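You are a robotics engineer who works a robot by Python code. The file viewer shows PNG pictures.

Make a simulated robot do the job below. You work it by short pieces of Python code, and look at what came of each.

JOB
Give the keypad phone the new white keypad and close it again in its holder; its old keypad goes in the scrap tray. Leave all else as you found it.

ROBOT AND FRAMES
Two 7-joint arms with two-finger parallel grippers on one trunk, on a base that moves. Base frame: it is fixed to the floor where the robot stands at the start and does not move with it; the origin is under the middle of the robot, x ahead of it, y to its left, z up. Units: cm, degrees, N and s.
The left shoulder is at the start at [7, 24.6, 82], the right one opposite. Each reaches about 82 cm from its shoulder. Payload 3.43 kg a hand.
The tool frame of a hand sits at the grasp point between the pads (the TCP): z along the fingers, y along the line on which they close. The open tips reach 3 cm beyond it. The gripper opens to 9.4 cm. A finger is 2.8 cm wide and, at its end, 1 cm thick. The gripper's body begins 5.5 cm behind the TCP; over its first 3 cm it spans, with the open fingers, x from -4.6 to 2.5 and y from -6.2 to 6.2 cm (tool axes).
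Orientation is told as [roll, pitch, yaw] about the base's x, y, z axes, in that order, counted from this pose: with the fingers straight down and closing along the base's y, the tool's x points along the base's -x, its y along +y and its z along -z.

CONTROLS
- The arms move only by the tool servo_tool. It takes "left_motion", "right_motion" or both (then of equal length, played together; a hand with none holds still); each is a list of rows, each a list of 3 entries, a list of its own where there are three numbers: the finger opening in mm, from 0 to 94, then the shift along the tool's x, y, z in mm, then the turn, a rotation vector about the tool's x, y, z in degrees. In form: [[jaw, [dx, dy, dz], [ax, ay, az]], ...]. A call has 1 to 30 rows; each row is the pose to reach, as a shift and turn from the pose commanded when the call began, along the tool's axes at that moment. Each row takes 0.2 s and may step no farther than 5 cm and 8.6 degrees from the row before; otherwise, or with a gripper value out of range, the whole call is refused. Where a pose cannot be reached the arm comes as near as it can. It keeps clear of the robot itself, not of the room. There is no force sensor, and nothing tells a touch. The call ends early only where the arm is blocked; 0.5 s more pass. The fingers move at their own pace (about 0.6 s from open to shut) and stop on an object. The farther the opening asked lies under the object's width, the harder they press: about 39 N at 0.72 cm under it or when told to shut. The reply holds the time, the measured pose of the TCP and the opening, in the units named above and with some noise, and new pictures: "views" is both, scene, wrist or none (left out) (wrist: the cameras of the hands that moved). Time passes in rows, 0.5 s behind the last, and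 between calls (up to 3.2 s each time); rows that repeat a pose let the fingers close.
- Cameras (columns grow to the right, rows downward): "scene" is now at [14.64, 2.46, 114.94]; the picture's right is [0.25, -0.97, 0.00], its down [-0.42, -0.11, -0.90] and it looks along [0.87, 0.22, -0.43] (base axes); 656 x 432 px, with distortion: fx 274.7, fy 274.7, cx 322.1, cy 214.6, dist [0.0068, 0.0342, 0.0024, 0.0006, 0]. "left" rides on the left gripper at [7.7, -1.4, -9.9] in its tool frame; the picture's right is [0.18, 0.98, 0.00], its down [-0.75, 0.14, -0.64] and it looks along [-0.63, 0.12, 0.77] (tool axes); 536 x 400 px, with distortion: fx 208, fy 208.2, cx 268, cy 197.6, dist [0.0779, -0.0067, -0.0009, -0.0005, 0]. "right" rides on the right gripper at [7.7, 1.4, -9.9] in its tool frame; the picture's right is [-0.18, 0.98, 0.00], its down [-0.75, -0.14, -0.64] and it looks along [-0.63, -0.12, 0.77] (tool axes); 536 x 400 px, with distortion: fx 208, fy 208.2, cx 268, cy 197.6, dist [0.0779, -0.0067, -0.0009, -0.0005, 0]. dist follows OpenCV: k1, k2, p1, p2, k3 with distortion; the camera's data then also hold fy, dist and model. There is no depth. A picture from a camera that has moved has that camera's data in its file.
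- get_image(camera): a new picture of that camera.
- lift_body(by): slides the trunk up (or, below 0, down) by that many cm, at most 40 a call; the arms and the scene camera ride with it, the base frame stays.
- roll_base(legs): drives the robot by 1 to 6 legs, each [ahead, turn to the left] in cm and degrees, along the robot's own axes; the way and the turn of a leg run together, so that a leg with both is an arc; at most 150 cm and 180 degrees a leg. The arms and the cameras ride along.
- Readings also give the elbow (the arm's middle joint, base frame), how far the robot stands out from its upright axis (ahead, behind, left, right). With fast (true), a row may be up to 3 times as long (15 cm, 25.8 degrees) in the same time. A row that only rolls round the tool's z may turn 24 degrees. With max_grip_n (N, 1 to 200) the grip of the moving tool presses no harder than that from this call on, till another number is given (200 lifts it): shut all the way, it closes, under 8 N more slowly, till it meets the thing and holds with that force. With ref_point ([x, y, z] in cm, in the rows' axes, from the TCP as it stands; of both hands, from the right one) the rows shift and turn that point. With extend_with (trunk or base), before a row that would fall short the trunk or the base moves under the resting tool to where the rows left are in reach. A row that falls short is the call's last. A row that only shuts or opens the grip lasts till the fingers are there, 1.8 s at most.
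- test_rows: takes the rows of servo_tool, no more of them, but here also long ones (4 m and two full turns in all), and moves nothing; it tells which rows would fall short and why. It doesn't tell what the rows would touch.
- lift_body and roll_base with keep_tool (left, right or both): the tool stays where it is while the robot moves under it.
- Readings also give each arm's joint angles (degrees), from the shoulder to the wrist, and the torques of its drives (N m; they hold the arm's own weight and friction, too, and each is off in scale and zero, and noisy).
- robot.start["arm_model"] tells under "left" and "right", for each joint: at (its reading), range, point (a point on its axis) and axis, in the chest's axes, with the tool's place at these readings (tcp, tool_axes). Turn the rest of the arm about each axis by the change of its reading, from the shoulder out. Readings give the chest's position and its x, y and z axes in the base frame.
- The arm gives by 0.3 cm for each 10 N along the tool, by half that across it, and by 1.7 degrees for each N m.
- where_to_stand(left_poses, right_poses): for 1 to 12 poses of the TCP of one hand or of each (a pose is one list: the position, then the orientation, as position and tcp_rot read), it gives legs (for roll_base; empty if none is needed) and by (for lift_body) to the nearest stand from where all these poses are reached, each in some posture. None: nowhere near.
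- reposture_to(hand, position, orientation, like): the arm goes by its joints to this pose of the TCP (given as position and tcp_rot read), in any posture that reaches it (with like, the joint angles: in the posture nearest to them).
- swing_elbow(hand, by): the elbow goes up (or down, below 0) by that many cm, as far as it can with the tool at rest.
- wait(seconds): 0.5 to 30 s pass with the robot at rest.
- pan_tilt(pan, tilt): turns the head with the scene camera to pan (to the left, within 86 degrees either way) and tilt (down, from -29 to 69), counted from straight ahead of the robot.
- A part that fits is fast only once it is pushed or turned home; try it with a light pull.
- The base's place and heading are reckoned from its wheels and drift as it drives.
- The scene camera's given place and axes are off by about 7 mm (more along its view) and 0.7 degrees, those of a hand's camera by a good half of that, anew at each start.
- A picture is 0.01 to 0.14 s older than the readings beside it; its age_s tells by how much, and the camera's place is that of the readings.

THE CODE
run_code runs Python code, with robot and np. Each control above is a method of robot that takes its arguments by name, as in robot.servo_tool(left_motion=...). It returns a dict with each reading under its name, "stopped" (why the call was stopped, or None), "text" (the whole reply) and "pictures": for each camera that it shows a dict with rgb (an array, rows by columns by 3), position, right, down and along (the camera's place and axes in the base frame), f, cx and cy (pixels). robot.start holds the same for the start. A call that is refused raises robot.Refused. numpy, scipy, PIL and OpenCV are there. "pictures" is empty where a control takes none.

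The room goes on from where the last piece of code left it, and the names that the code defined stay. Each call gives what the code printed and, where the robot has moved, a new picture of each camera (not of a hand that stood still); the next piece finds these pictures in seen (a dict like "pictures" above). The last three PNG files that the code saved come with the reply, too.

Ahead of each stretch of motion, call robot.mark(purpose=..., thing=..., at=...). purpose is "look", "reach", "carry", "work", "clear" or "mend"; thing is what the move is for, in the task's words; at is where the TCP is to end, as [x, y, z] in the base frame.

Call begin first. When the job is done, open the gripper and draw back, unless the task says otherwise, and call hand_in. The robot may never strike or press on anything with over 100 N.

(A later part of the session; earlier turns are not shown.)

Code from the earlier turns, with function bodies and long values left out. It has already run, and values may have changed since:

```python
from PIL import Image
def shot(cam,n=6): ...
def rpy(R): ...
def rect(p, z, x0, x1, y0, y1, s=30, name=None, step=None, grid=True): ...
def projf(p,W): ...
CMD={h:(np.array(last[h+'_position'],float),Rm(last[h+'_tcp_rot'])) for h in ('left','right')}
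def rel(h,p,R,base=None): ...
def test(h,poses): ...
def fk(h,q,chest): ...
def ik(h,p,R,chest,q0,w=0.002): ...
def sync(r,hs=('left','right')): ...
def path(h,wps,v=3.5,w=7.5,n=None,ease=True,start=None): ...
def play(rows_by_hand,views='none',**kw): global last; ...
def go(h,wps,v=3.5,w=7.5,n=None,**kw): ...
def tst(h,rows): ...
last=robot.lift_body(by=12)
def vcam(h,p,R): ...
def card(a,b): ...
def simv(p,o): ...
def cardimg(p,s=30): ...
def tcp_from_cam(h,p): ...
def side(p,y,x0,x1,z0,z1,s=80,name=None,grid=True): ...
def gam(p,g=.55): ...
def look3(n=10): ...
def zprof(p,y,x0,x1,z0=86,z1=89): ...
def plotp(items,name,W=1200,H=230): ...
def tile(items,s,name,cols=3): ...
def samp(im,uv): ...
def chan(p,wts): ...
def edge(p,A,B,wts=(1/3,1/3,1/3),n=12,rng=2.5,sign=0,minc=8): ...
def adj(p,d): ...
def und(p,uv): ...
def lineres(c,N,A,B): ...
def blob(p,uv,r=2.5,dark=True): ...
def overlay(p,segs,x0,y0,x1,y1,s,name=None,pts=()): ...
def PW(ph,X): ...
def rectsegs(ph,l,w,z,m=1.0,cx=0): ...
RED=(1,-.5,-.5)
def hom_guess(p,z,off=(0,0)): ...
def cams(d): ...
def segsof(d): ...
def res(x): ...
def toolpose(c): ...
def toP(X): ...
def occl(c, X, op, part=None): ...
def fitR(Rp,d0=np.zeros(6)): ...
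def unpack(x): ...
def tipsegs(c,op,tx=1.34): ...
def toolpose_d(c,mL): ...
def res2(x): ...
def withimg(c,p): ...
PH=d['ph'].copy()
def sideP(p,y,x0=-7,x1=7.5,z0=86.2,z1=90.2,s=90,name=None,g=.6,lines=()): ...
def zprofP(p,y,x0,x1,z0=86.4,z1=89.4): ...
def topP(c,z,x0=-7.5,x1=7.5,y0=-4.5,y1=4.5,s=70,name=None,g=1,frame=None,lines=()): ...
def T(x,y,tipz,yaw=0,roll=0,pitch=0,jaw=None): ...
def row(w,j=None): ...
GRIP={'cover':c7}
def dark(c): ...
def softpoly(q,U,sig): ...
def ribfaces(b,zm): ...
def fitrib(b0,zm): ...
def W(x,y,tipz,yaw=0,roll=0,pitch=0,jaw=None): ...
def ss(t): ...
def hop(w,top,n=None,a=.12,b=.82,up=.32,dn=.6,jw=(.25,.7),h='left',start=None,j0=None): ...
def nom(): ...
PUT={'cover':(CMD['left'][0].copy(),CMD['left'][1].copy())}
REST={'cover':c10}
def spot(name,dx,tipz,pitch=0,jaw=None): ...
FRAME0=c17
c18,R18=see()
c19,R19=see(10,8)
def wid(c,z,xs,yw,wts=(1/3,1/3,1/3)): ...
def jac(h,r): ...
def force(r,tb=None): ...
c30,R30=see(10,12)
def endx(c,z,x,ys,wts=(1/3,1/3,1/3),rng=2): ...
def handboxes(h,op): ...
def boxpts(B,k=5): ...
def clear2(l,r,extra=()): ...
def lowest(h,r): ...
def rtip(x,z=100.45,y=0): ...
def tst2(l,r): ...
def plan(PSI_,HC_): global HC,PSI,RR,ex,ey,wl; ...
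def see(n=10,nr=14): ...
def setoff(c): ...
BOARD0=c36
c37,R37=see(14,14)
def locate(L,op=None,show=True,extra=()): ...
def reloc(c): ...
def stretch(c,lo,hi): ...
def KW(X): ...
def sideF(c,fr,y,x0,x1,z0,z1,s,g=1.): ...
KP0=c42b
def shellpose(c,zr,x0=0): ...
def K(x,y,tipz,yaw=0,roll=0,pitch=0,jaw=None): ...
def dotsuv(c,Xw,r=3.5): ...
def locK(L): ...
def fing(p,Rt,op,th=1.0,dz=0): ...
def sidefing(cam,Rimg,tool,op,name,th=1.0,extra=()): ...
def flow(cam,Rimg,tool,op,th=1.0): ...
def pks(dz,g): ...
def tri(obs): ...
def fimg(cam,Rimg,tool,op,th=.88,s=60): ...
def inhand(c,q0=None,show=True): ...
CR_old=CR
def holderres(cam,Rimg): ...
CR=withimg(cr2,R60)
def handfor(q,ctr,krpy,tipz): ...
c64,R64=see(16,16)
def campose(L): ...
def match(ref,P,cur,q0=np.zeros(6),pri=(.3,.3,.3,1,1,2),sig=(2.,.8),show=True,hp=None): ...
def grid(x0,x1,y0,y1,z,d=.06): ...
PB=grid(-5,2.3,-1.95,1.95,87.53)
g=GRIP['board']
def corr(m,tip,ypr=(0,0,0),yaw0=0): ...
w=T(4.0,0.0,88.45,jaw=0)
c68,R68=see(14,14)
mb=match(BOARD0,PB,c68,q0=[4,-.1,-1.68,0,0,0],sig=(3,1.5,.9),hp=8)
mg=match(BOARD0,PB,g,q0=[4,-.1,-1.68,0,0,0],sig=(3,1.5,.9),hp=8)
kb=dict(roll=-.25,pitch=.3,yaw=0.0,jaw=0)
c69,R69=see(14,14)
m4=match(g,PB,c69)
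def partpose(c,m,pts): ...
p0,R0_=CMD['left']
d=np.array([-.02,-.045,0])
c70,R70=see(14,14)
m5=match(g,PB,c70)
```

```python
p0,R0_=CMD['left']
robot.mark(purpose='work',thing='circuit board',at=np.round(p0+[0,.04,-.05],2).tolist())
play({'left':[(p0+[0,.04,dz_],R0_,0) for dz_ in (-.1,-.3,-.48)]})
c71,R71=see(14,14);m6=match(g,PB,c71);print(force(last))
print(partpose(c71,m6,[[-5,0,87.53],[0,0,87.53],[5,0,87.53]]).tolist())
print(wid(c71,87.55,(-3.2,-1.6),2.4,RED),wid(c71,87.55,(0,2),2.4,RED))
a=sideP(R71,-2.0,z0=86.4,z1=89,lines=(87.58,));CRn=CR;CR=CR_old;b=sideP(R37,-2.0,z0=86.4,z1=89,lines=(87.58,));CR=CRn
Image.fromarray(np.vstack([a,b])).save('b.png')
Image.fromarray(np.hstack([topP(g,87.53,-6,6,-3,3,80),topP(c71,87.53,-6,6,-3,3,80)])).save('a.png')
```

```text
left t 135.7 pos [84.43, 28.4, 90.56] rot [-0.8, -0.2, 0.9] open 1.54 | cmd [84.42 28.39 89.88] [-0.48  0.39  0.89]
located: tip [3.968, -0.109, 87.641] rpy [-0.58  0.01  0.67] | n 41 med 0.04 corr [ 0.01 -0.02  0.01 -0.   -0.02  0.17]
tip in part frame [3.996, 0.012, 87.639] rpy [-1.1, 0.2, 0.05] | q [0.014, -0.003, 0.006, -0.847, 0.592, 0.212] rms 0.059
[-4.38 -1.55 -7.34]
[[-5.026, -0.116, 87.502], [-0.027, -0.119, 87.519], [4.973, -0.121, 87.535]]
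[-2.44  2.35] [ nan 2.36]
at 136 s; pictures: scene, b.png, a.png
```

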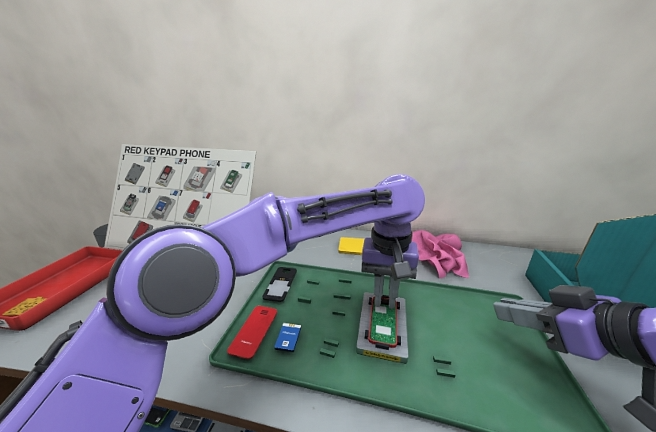

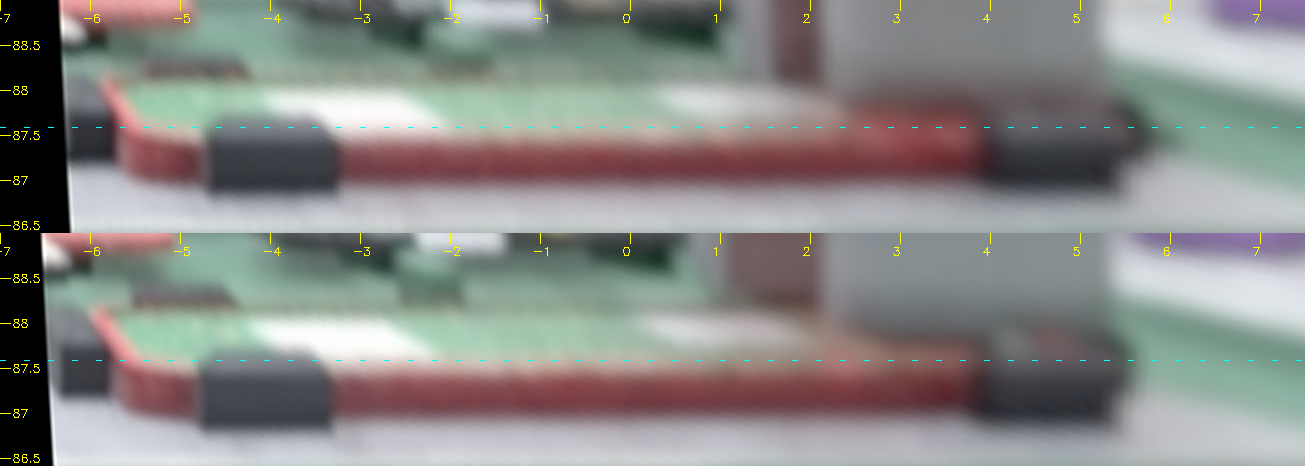

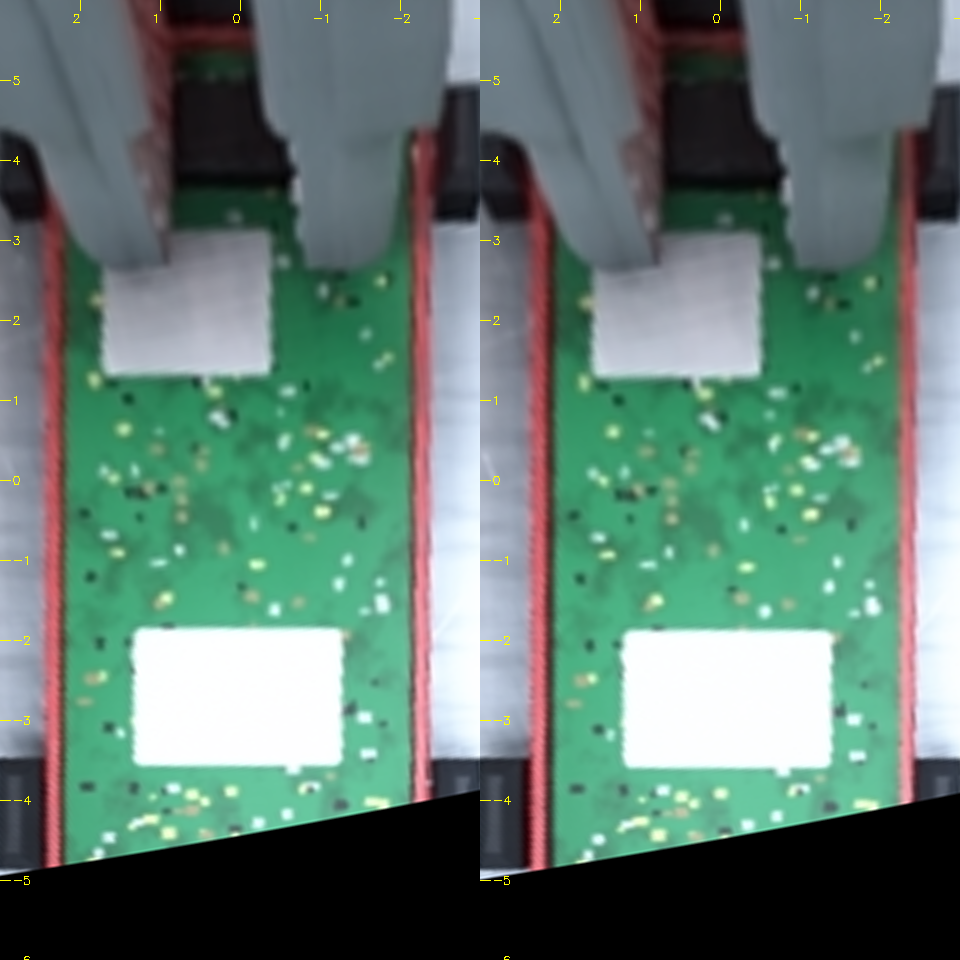

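```python
p0,R0_=CMD['left']
robot.mark(purpose='clear',thing='circuit board',at=np.round(p0+[0,0,1.5],2).tolist())
play({'left':[(p0+[0,.02,.42],R0_,0),(p0+[0,.02,.42],R0_,22)]})
c72,_=see(8,0);m7=match(g,PB,c72);print(partpose(c72,m7,[[-5,0,87.53],[0,0,87.53],[5,0,87.53]]).tolist());print(wid(c72,87.55,(-3.2,-1.6),2.4,RED),wid(c72,87.55,(0,2),2.4,RED))
pf,Rf=PUT['frame']
robot.mark(purpose='reach',thing='black frame',at=np.round(pf,2).tolist())
w=(pf+[0,0,.15],Rf,56)
play({'left':hop(w,92.6,n=15,a=.15,b=.8,up=.3,dn=.62,jw=(.2,.6))})
L73=shot('left',12);S73=shot('scene',8)
gf=GRIP['frame'];print(toP(gf['tool'][0]+gf['tool'][1]@[0,0,3]),rpy(gf['tool'][1]))
Image.fromarray(np.vstack([np.hstack([REST['frame']['rgb'],L73['rgb']]),np.hstack([gf['rgb'],FRAME0['rgb']])])).save('a.png')
overlay(S73,[],340,280,440,380,9,name='c.png');
```

```text
left t 136.4 pos [84.43, 28.36, 90.54] rot [-0.4, 0.5, 0.9] open 2.2 | cmd [84.42 28.41 90.3 ] [-0.48  0.39  0.89]
located: tip [3.945, -0.128, 87.622] rpy [-0.2   0.55  0.74] | n 37 med 0.05 corr [-0.2   0.09  0.05 -0.03 -0.06  0.04]
tip in part frame [3.993, -0.007, 87.61] rpy [-0.78, 0.71, 0.08] | q [0.011, -0.023, -0.023, -0.531, 1.097, 0.242] rms 0.077
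[[-5.048, -0.12, 87.519], [-0.048, -0.12, 87.532], [4.952, -0.12, 87.545]]
[-2.44  2.36] [ nan 2.36]
left t 139.9 pos [86.97, 51.53, 89.43] rot [-0.3, -0.1, 3.1] open 5.63 | cmd [87.04 51.43 89.28] [-0.12  0.01  3.22]
[ 0.61  0.02 88.08] [0.08 0.02 0.64]
at 140 s; pictures: scene, left, a.png, c.png
```

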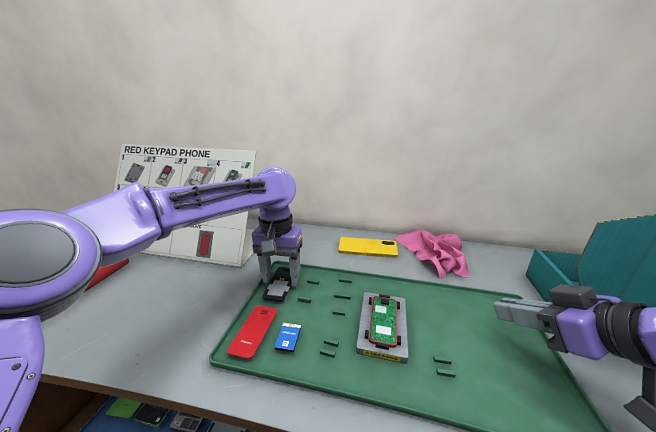

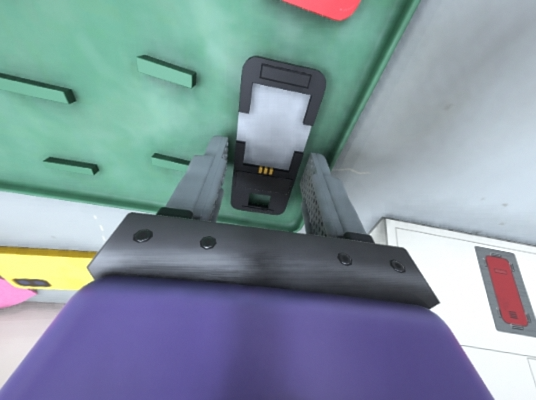

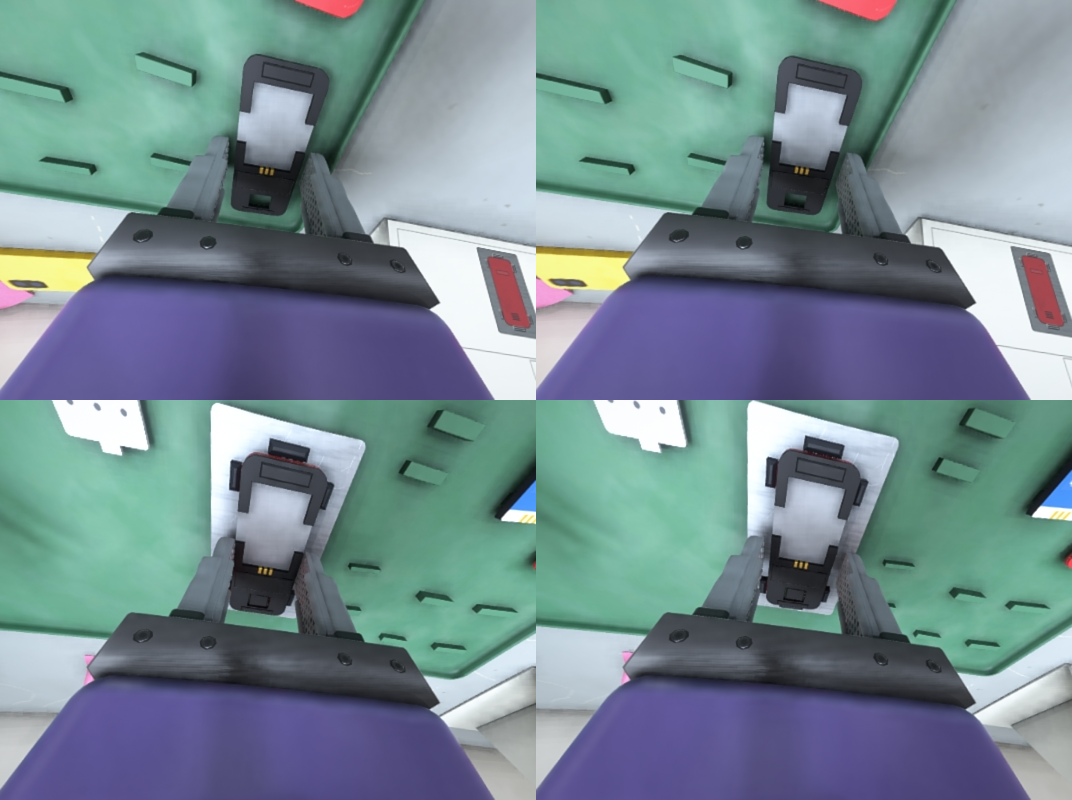

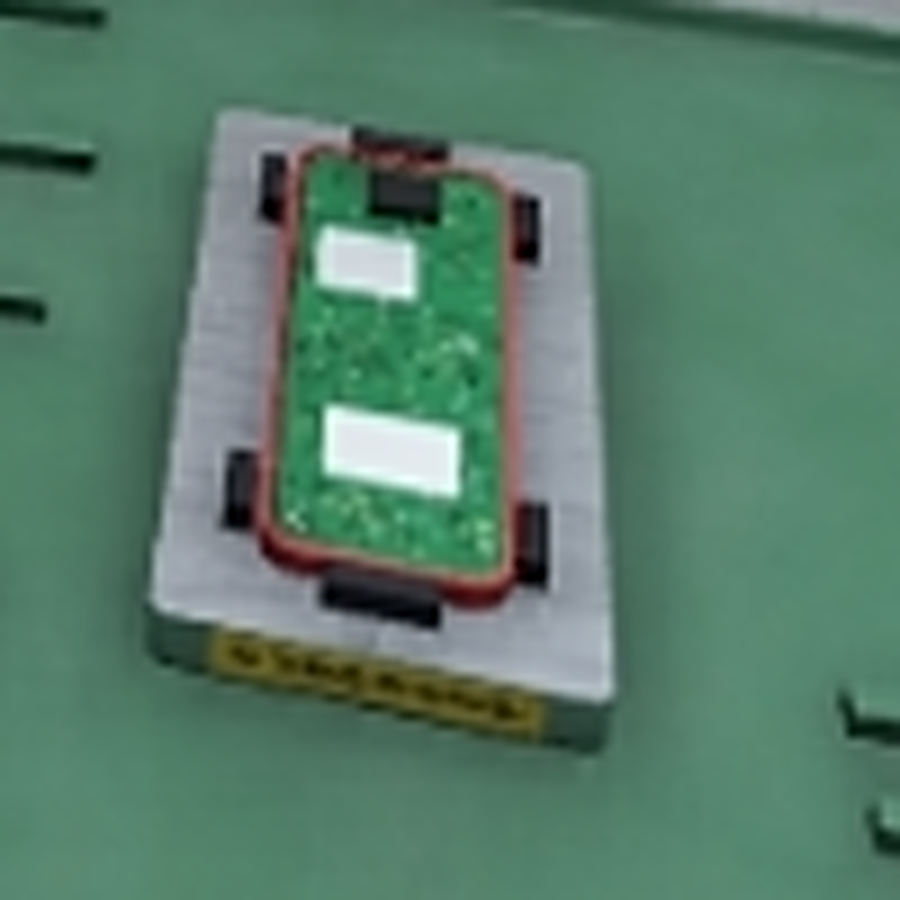

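```python
PF=grid(-5.2,3.4,-2.2,2.2,87.9)
m8=match(FRAME0,PF,L73,q0=[-.1,0,-.5,0,0,0],sig=(3,1.5,.8),hp=10)
m9=match(FRAME0,PF,REST['frame'],q0=[-.1,0,-.7,0,0,0],sig=(3,1.5,.8),hp=10)
for cc in (c18,c19,c30):
    match(FRAME0,PF,cc,q0=[-.1,0,-.7,0,0,0],sig=(3,1.5,.8),hp=10);print('  located',toP(cc['tool'][0]+cc['tool'][1]@[0,0,3]),rpy(cc['tool'][1])-[0,0,PH[2]])
Image.fromarray(np.hstack([topP(v,87.97,-6.2,6.2,-3.2,3.2,70,g=.6) for v in (FRAME0,m8,m9)])).save('a.png')
```

```text
tip in part frame [0.507, -0.025, 87.999] rpy [-0.64, 0.22, -0.24] | q [-0.186, -0.095, -0.5, -0.725, 0.087, -0.222] rms 0.265
tip in part frame [0.62, -0.081, 87.789] rpy [0.45, 0.23, 0.08] | q [-0.072, -0.151, -0.71, 0.374, 0.11, 0.094] rms 0.268
tip in part frame [0.695, 0.131, 87.698] rpy [-0.08, 0.19, -0.08] | q [0.001, 0.063, -0.801, -0.163, 0.064, -0.062] rms 0.11
  located [ 0.7   0.14 87.69] [0.04 0.05 0.04]
tip in part frame [0.633, 0.012, 87.769] rpy [-0.59, -0.15, -0.24] | q [-0.061, -0.057, -0.729, -0.663, -0.288, -0.23] rms 0.133
  located [ 0.64  0.01 87.75] [-0.27 -0.1   0.02]
tip in part frame [0.597, 0.014, 87.834] rpy [-0.6, -0.52, -0.18] | q [-0.096, -0.055, -0.665, -0.674, -0.656, -0.172] rms 0.138
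  located [ 0.55  0.   87.8 ] [ 0.04 -0.35 -0.05]
at 140 s; pictures: a.png
```

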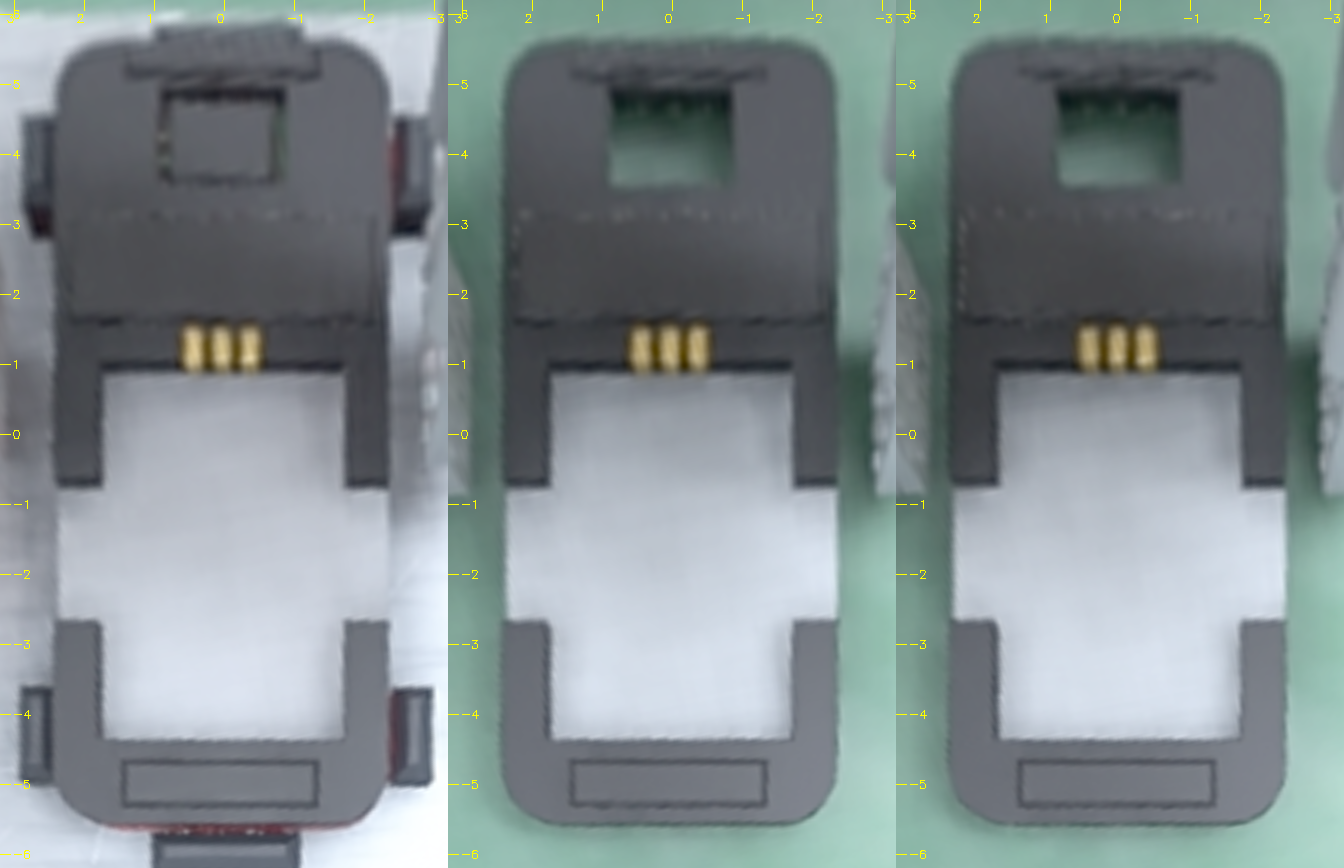

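```python
p1,R1_=corr(m8,(0.58,0.02,87.80),(0,0,.1),2.4)
play({'left':[(p1,R1_,56),(p1,R1_,56),(p1,R1_,0)]},max_grip_n=22)
L74=shot('left',12);m10=match(FRAME0,PF,L74,q0=[-.1,-.05,-.7,0,0,0],sig=(3,1.5,.8),hp=10)
```

```text
left t 141.5 pos [87.16, 51.46, 89.32] rot [-0.3, 0.0, 3.3] open 4.75 | cmd [87.11 51.48 89.08] [-0.12  0.01  3.32]
tip in part frame [0.661, 0.015, 87.803] rpy [0.99, 0.16, 0.14] | q [-0.033, -0.054, -0.696, 0.907, 0.039, 0.155] rms 0.259
at 141 s; pictures: scene, left
```

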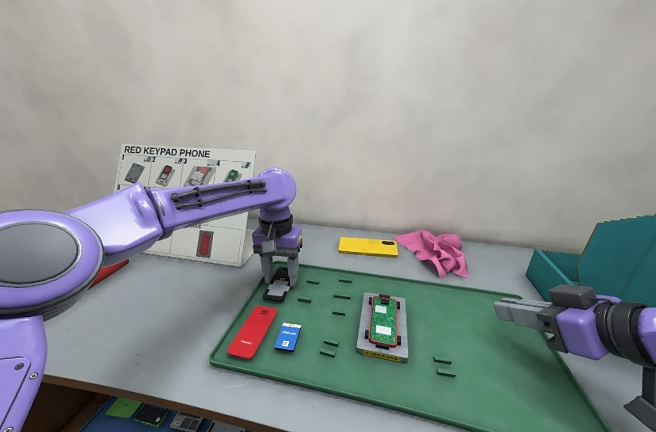

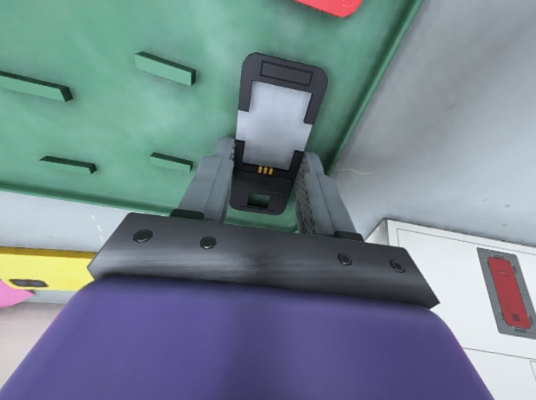

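```python
nom()
w=T(0.66,-0.05,88.5,jaw=0)
robot.mark(purpose='carry',thing='black frame',at=np.round(T(.66,-.05,87.8)[0],2).tolist())
play({'left':hop(w,92.4,n=16,a=.15,b=.8,up=.3,dn=.65)})
c75,R75=see(14,14)
m11=match(FRAME0,PF,c75,q0=[-.05,-.05,-.7,0,0,0],sig=(3,1.5,.8),hp=10)
print(partpose(c75,m11,[[-5,0,87.9],[0,0,87.9],[5,0,87.9]]).tolist())
for v in (FRAME0,c18,BOARD0,KP0,c64,c75): print(wid(v,87.3,(-3.2,-1.6),2.4,RED),endx(v,87.3,-5.63,(1.1,1.6),RED,1.5),endx(v,87.3,-5.63,(-1.6,-1.1),RED,1.5))
sideP(R75,-2.37,z0=86.4,z1=90,lines=(87.58,),name='b.png')
Image.fromarray(np.hstack([topP(FRAME0,87.5,-6.5,6.2,-3.2,3.2,75,g=.6),topP(c75,87.5,-6.5,6.2,-3.2,3.2,75,g=.6),topP(BOARD0,87.5,-6.5,6.2,-3.2,3.2,75,g=.6)])).save('a.png')
```

```text
left t 145.1 pos [81.09, 28.48, 91.43] rot [-0.2, -0.1, 1.1] open 4.75 | cmd [81.08 28.35 91.26] [-0.12  0.    0.87]
located: tip [0.645, -0.011, 88.559] rpy [-0.16 -0.04  0.78] | n 41 med 0.06 corr [ 0.03  0.05  0.02  0.   -0.04  0.23]
tip in part frame [0.66, 0.014, 87.808] rpy [0.07, -0.03, -0.02] | q [-0.034, -0.055, -0.691, -0.009, -0.16, -0.002] rms 0.132
[[-5.015, -0.039, 88.649], [-0.015, -0.027, 88.65], [4.985, -0.015, 88.651]]
[nan nan] -5.628 -5.627
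[nan nan] -5.629 -5.627
[-2.4   2.26] -5.592 -5.593
[-2.4  2.5] -5.614 -5.613
[-2.42  2.48] -5.635 -5.652
[nan nan] -5.652 -5.649
at 145 s; pictures: scene, left, b.png, a.png
```

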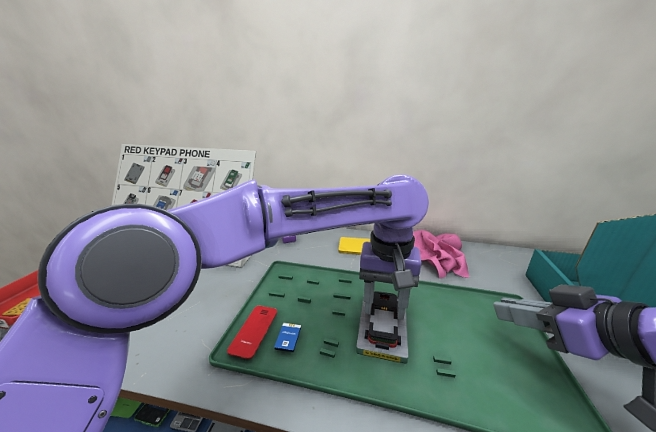

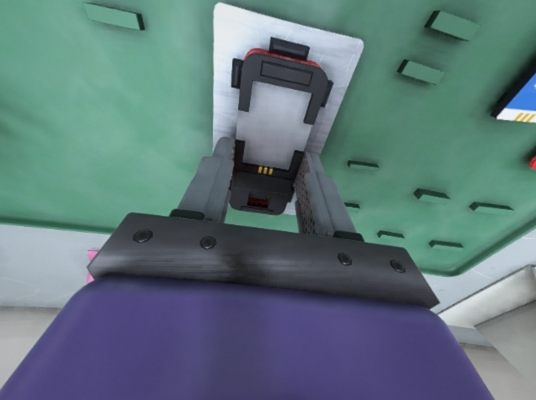

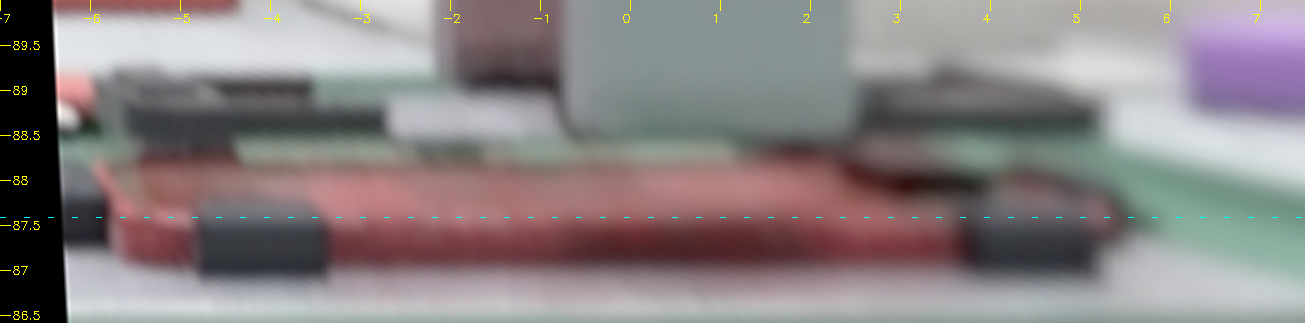

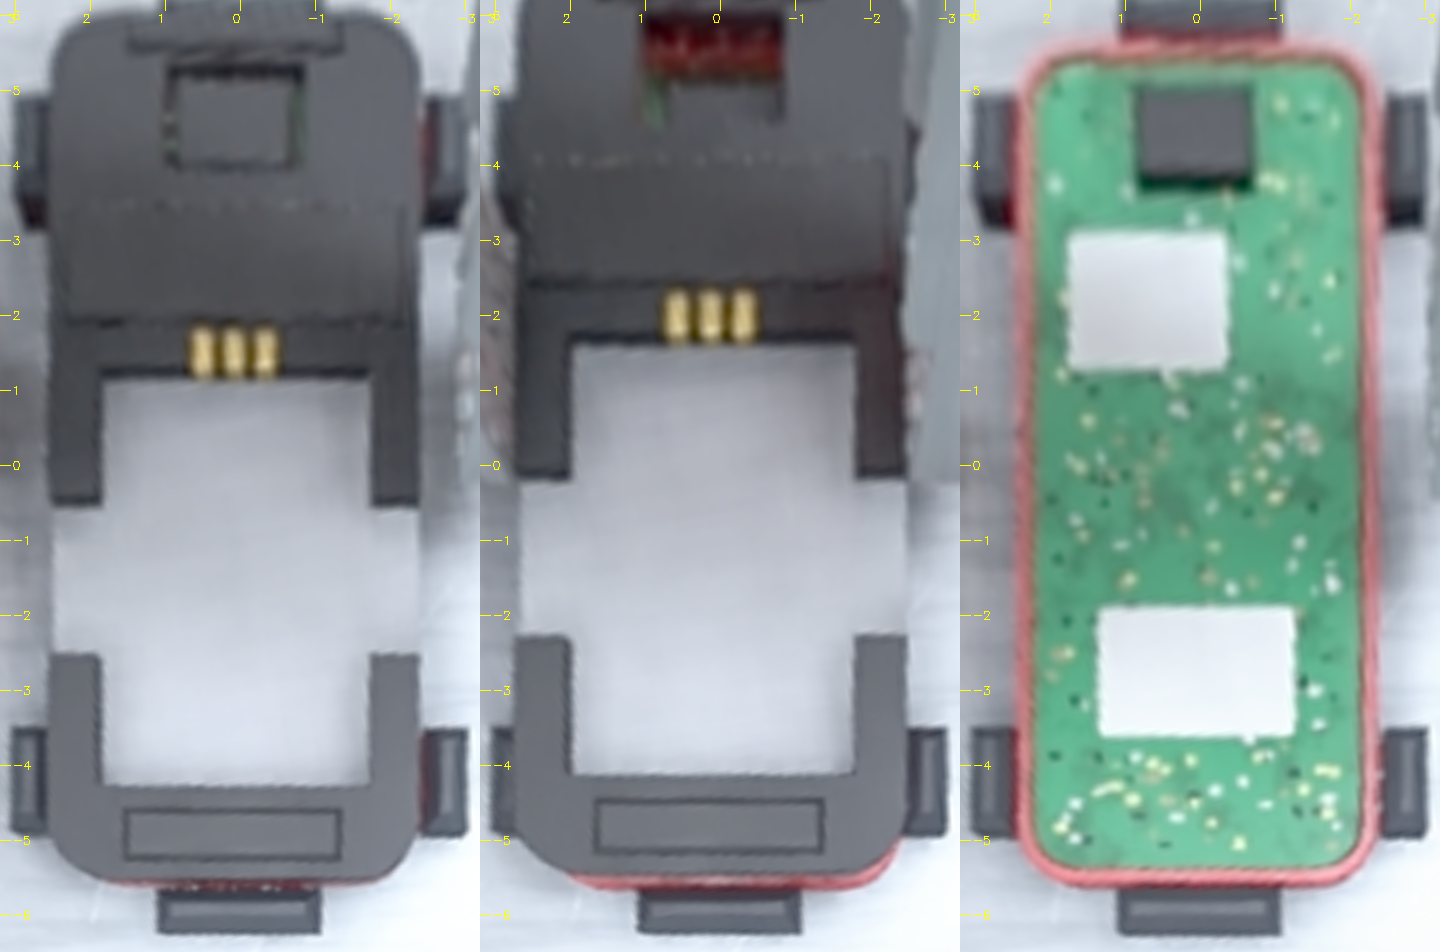

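```python
setoff(c75)
kf=dict(roll=0,pitch=0,yaw=0.0,jaw=0)
go('left',[T(0.645,-0.035,88.05,**kf)],v=.25,n=3)
c76,R76=see(14,14)
m12=match(FRAME0,PF,c76,q0=[-.05,-.05,-.7,0,0,0],sig=(3,1.5,.8),hp=10)
print(partpose(c76,m12,[[-5,0,87.9],[0,0,87.9],[5,0,87.9]]).tolist())
print(endx(c76,87.3,-5.63,(1.1,1.6),RED,1.5),endx(c76,87.3,-5.63,(-1.6,-1.1),RED,1.5))
sideP(R76,-2.37,z0=86.4,z1=90,lines=(87.58,),name='b.png')
Image.fromarray(np.hstack([topP(FRAME0,87.9,-6.5,6.2,-3.2,3.2,75,g=.6),topP(c76,88.15,-6.5,6.2,-3.2,3.2,75,g=.6)])).save('a.png')
```

```text
left t 146.0 pos [81.06, 28.26, 91.02] rot [-0.2, -0.1, 1.1] open 4.75 | cmd [81.09 28.31 90.75] [0.04 0.04 0.74]
located: tip [0.581, -0.084, 88.113] rpy [-0.05 -0.06  0.74] | n 42 med 0.04 corr [ 0.02  0.   -0.03  0.03 -0.05  0.22]
tip in part frame [0.659, 0.014, 87.806] rpy [0.05, 0.03, -0.01] | q [-0.035, -0.055, -0.693, -0.028, -0.101, 0.003] rms 0.127
[[-5.076, -0.107, 88.198], [-0.077, -0.099, 88.205], [4.922, -0.091, 88.213]]
-5.68 -5.68
at 146 s; pictures: scene, left, b.png, a.png
```

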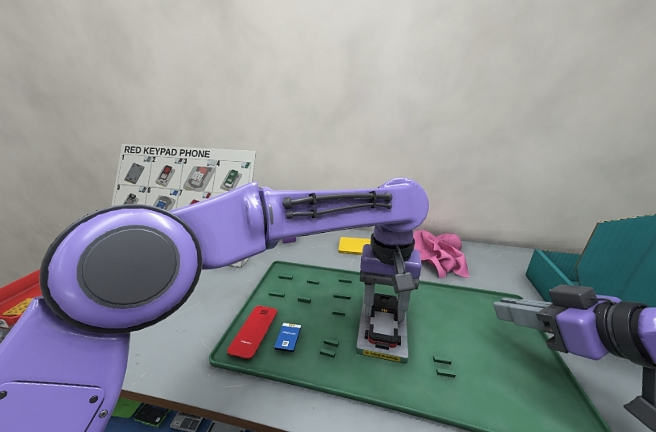

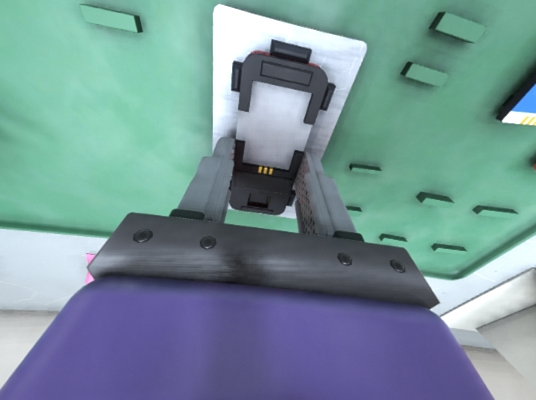

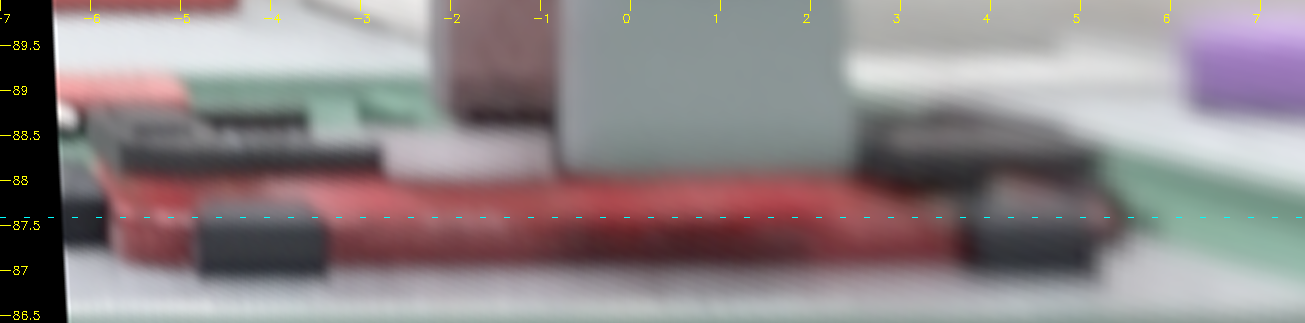

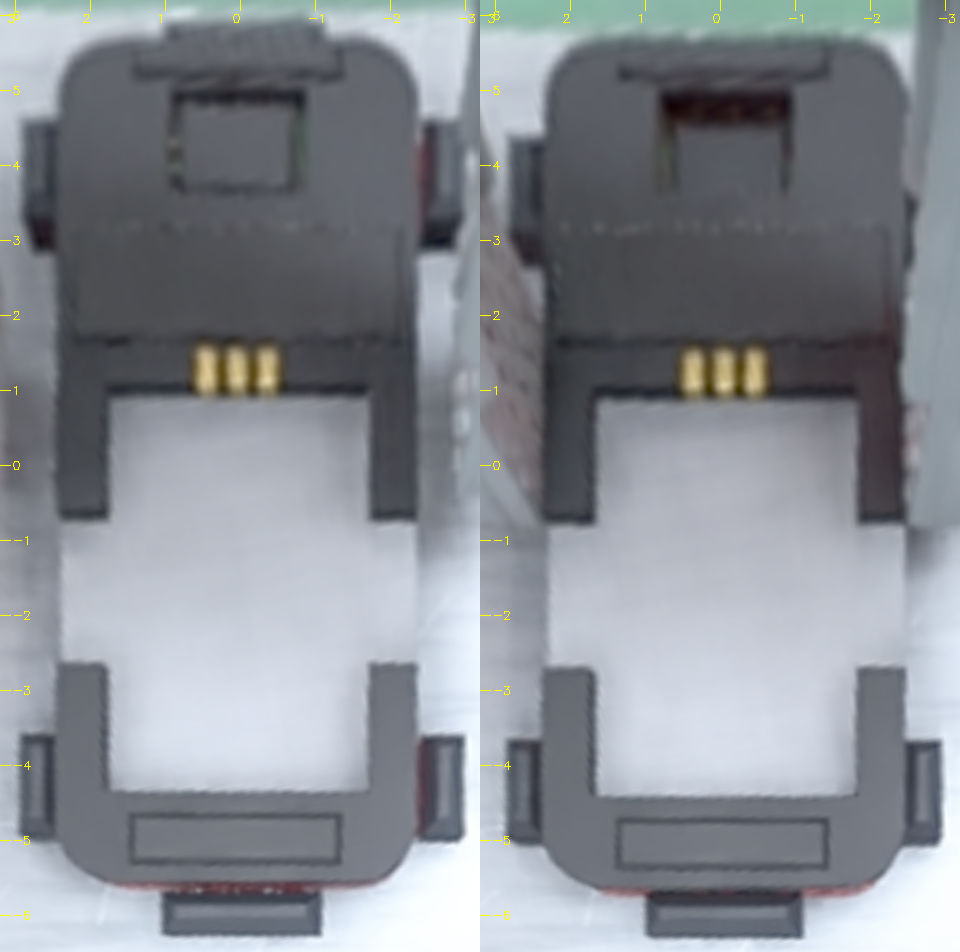

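```python
p0,R0_=CMD['left'];d=np.array([.05,.025,0])
play({'left':[(p0+d+[0,0,dz_],R0_,0) for dz_ in (-.05,-.16,-.28)]})
c77,R77=see(14,14);print(force(last))
m13=match(FRAME0,PF,c77,q0=[-.05,-.05,-.7,0,0,0],sig=(3,1.5,.8),hp=10)
print(partpose(c77,m13,[[-5,0,87.9],[0,0,87.9],[5,0,87.9]]).tolist())
print(endx(c77,87.3,-5.63,(1.1,1.6),RED,1.5),endx(c77,87.3,-5.63,(-1.6,-1.1),RED,1.5))
a=sideP(R77,-2.37,z0=86.4,z1=89,lines=(87.58,));CRn=CR;CR=CR_old;b=sideP(R19,-2.37,z0=86.4,z1=89,lines=(87.58,));CR=CRn
Image.fromarray(np.vstack([a,b])).save('b.png')
Image.fromarray(np.hstack([topP(c19,87.9,-6.5,6.2,-3.2,3.2,75,g=.6),topP(c77,87.9,-6.5,6.2,-3.2,3.2,75,g=.6)])).save('a.png')
```

```text
left t 147.0 pos [81.17, 28.32, 90.87] rot [-0.2, -0.1, 1.1] open 4.75 | cmd [81.14 28.34 90.47] [0.04 0.04 0.74]
located: tip [0.69, -0.073, 87.886] rpy [-0.18 -0.1   0.75] | n 44 med 0.05 corr [-0.03  0.01  0.03  0.02 -0.13  0.04]
[-1.92 -1.01 -0.35]
tip in part frame [0.659, 0.014, 87.804] rpy [0.12, 0.02, -0.01] | q [-0.034, -0.055, -0.694, 0.039, -0.104, 0.003] rms 0.13
[[-4.969, -0.097, 87.97], [0.03, -0.088, 87.98], [5.03, -0.079, 87.991]]
-5.616 -5.61
at 147 s; pictures: scene, b.png, a.png
```

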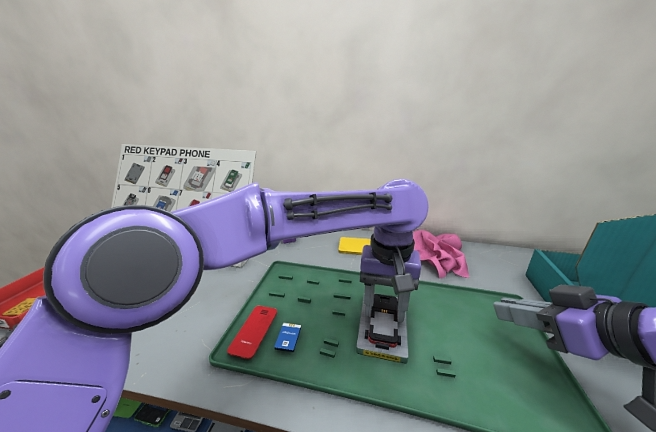

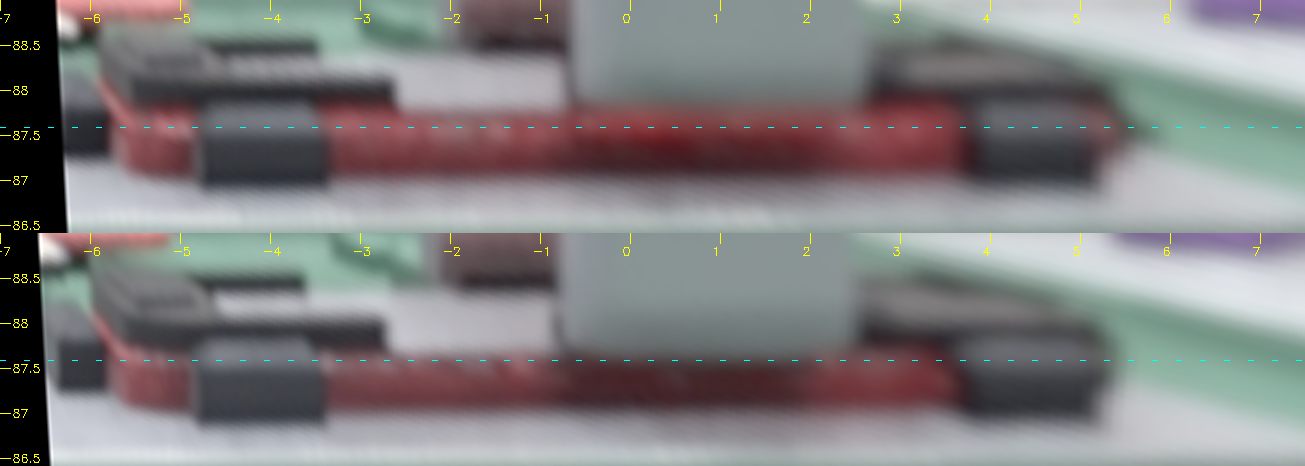

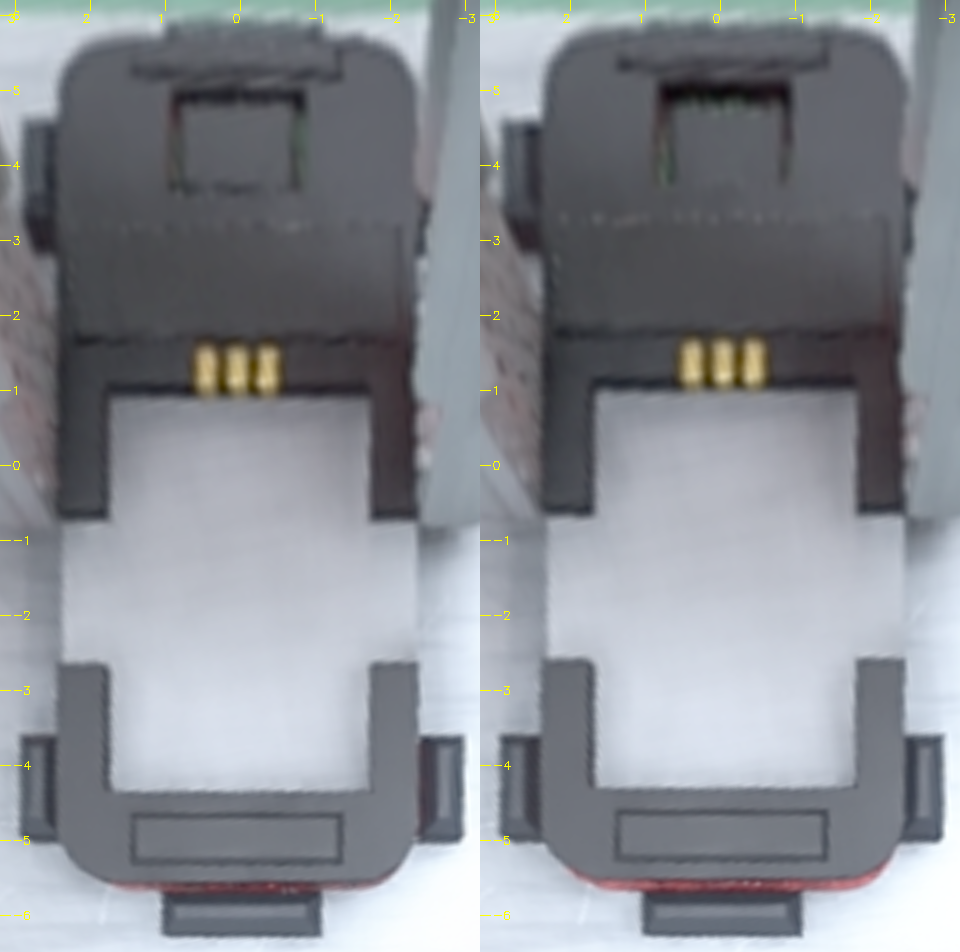

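```python
p0,R0_=CMD['left'];pre=p0.copy()
robot.mark(purpose='work',thing='black frame',at=np.round(p0+[0,0,-.1],2).tolist())
play({'left':[(p0+[-.01,0,dz_],R0_,0) for dz_ in (-.15,-.4,-.65,-.85)]})
c78,R78=see(14,14);print(force(last))
m14=match(FRAME0,PF,c78,q0=[-.05,-.05,-.7,0,0,0],sig=(3,1.5,.8),hp=10)
print(partpose(c78,m14,[[-5,0,87.9],[0,0,87.9],[5,0,87.9]]).tolist())
print(endx(c78,87.3,-5.63,(1.1,1.6),RED,1.5),endx(c78,87.3,-5.63,(-1.6,-1.1),RED,1.5))
a=sideP(R78,-2.37,z0=86.4,z1=89,lines=(87.58,));CRn=CR;CR=CR_old;b=sideP(R19,-2.37,z0=86.4,z1=89,lines=(87.58,));CR=CRn
Image.fromarray(np.vstack([a,b])).save('b.png')
Image.fromarray(np.hstack([topP(c19,87.9,-6.5,6.2,-3.2,3.2,75,g=.6),topP(c78,87.9,-6.5,6.2,-3.2,3.2,75,g=.6)])).save('a.png')
```

```text
left t 148.1 pos [81.14, 28.28, 90.46] rot [-0.1, -0.7, 1.0] open 4.75 | cmd [81.13 28.34 89.62] [0.04 0.04 0.74]
located: tip [0.643, -0.053, 87.747] rpy [ 0.03 -0.46  0.78] | n 42 med 0.05 corr [ 0.01  0.02 -0.06  0.   -0.06  0.22]
[ -3.13  -1.99 -16.33]
tip in part frame [0.659, 0.013, 87.789] rpy [-0.53, -0.57, -0.07] | q [-0.035, -0.056, -0.71, -0.601, -0.703, -0.056] rms 0.133
[[-5.014, -0.087, 87.868], [-0.014, -0.07, 87.859], [4.985, -0.053, 87.85]]
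-5.651 -5.647
at 148 s; pictures: scene, b.png, a.png
```

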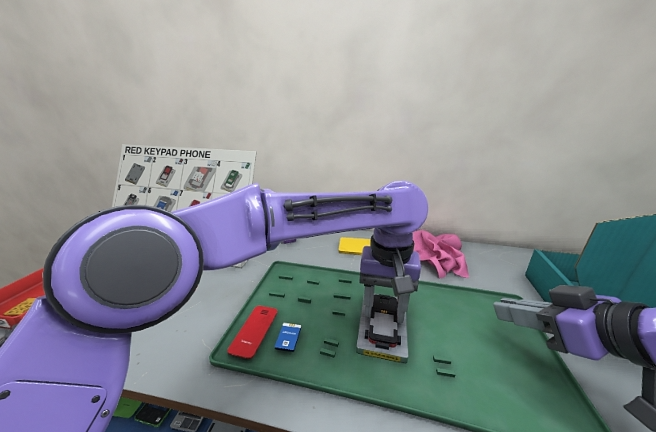

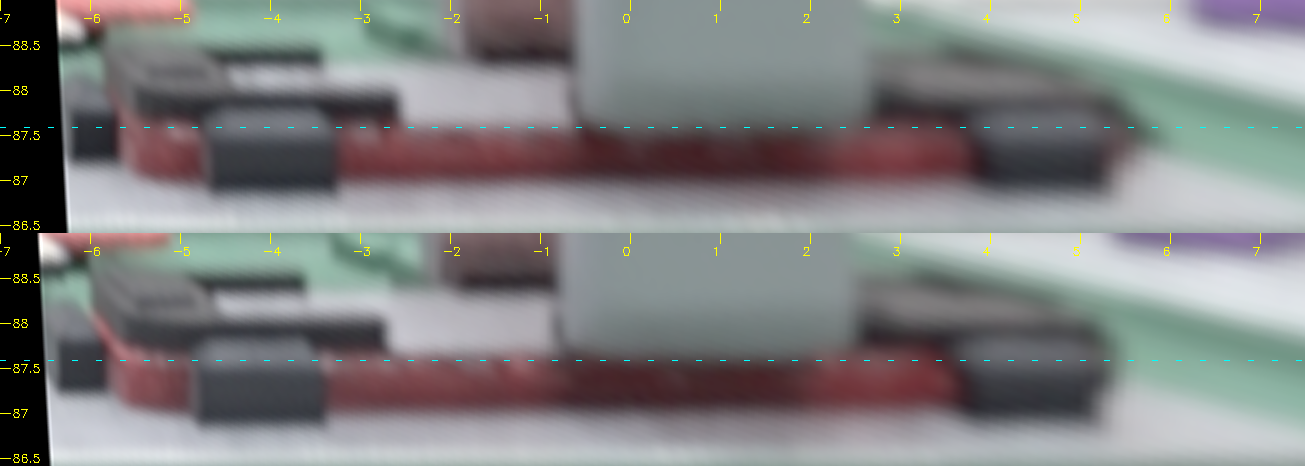

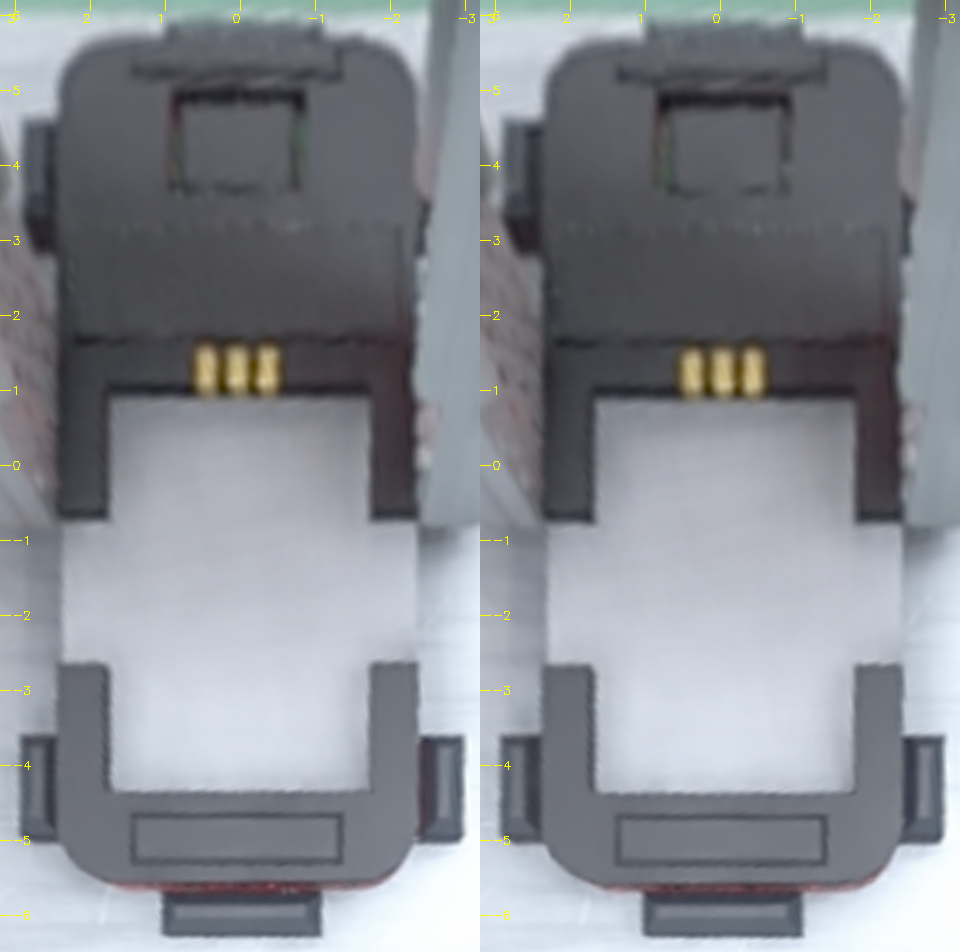

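```python
p0,R0_=CMD['left']
play({'left':[(np.r_[p0[:2],pre[2]+dz_],R0_,0) for dz_ in (-.4,0,.2,.36)]})
c79,R79=see(14,14);print(force(last))
m15=match(FRAME0,PF,c79,q0=[-.05,-.05,-.7,0,0,0],sig=(3,1.5,.8),hp=10)
print(partpose(c79,m15,[[-5,0,87.9],[0,0,87.9],[5,0,87.9]]).tolist())
Image.fromarray(np.vstack([sideP(r_,-2.37,z0=86.4,z1=89,lines=(87.58,)) for r_ in (R79,R78,R76)])).save('b.png')
```

```text
left t 149.2 pos [81.11, 28.34, 90.92] rot [-0.2, -0.1, 0.9] open 4.75 | cmd [81.13 28.34 90.83] [0.04 0.04 0.74]
located: tip [0.653, -0.05, 88.031] rpy [-0.15 -0.03  0.74] | n 44 med 0.06 corr [-0.01 -0.02 -0.04  0.08 -0.16  0.15]
[-1.58 -1.09  2.73]
tip in part frame [0.657, 0.013, 87.786] rpy [-0.46, -0.53, -0.07] | q [-0.037, -0.056, -0.712, -0.528, -0.663, -0.058] rms 0.127
[[-5.002, -0.078, 88.193], [-0.003, -0.065, 88.149], [4.997, -0.052, 88.106]]
at 149 s; pictures: scene, b.png
```

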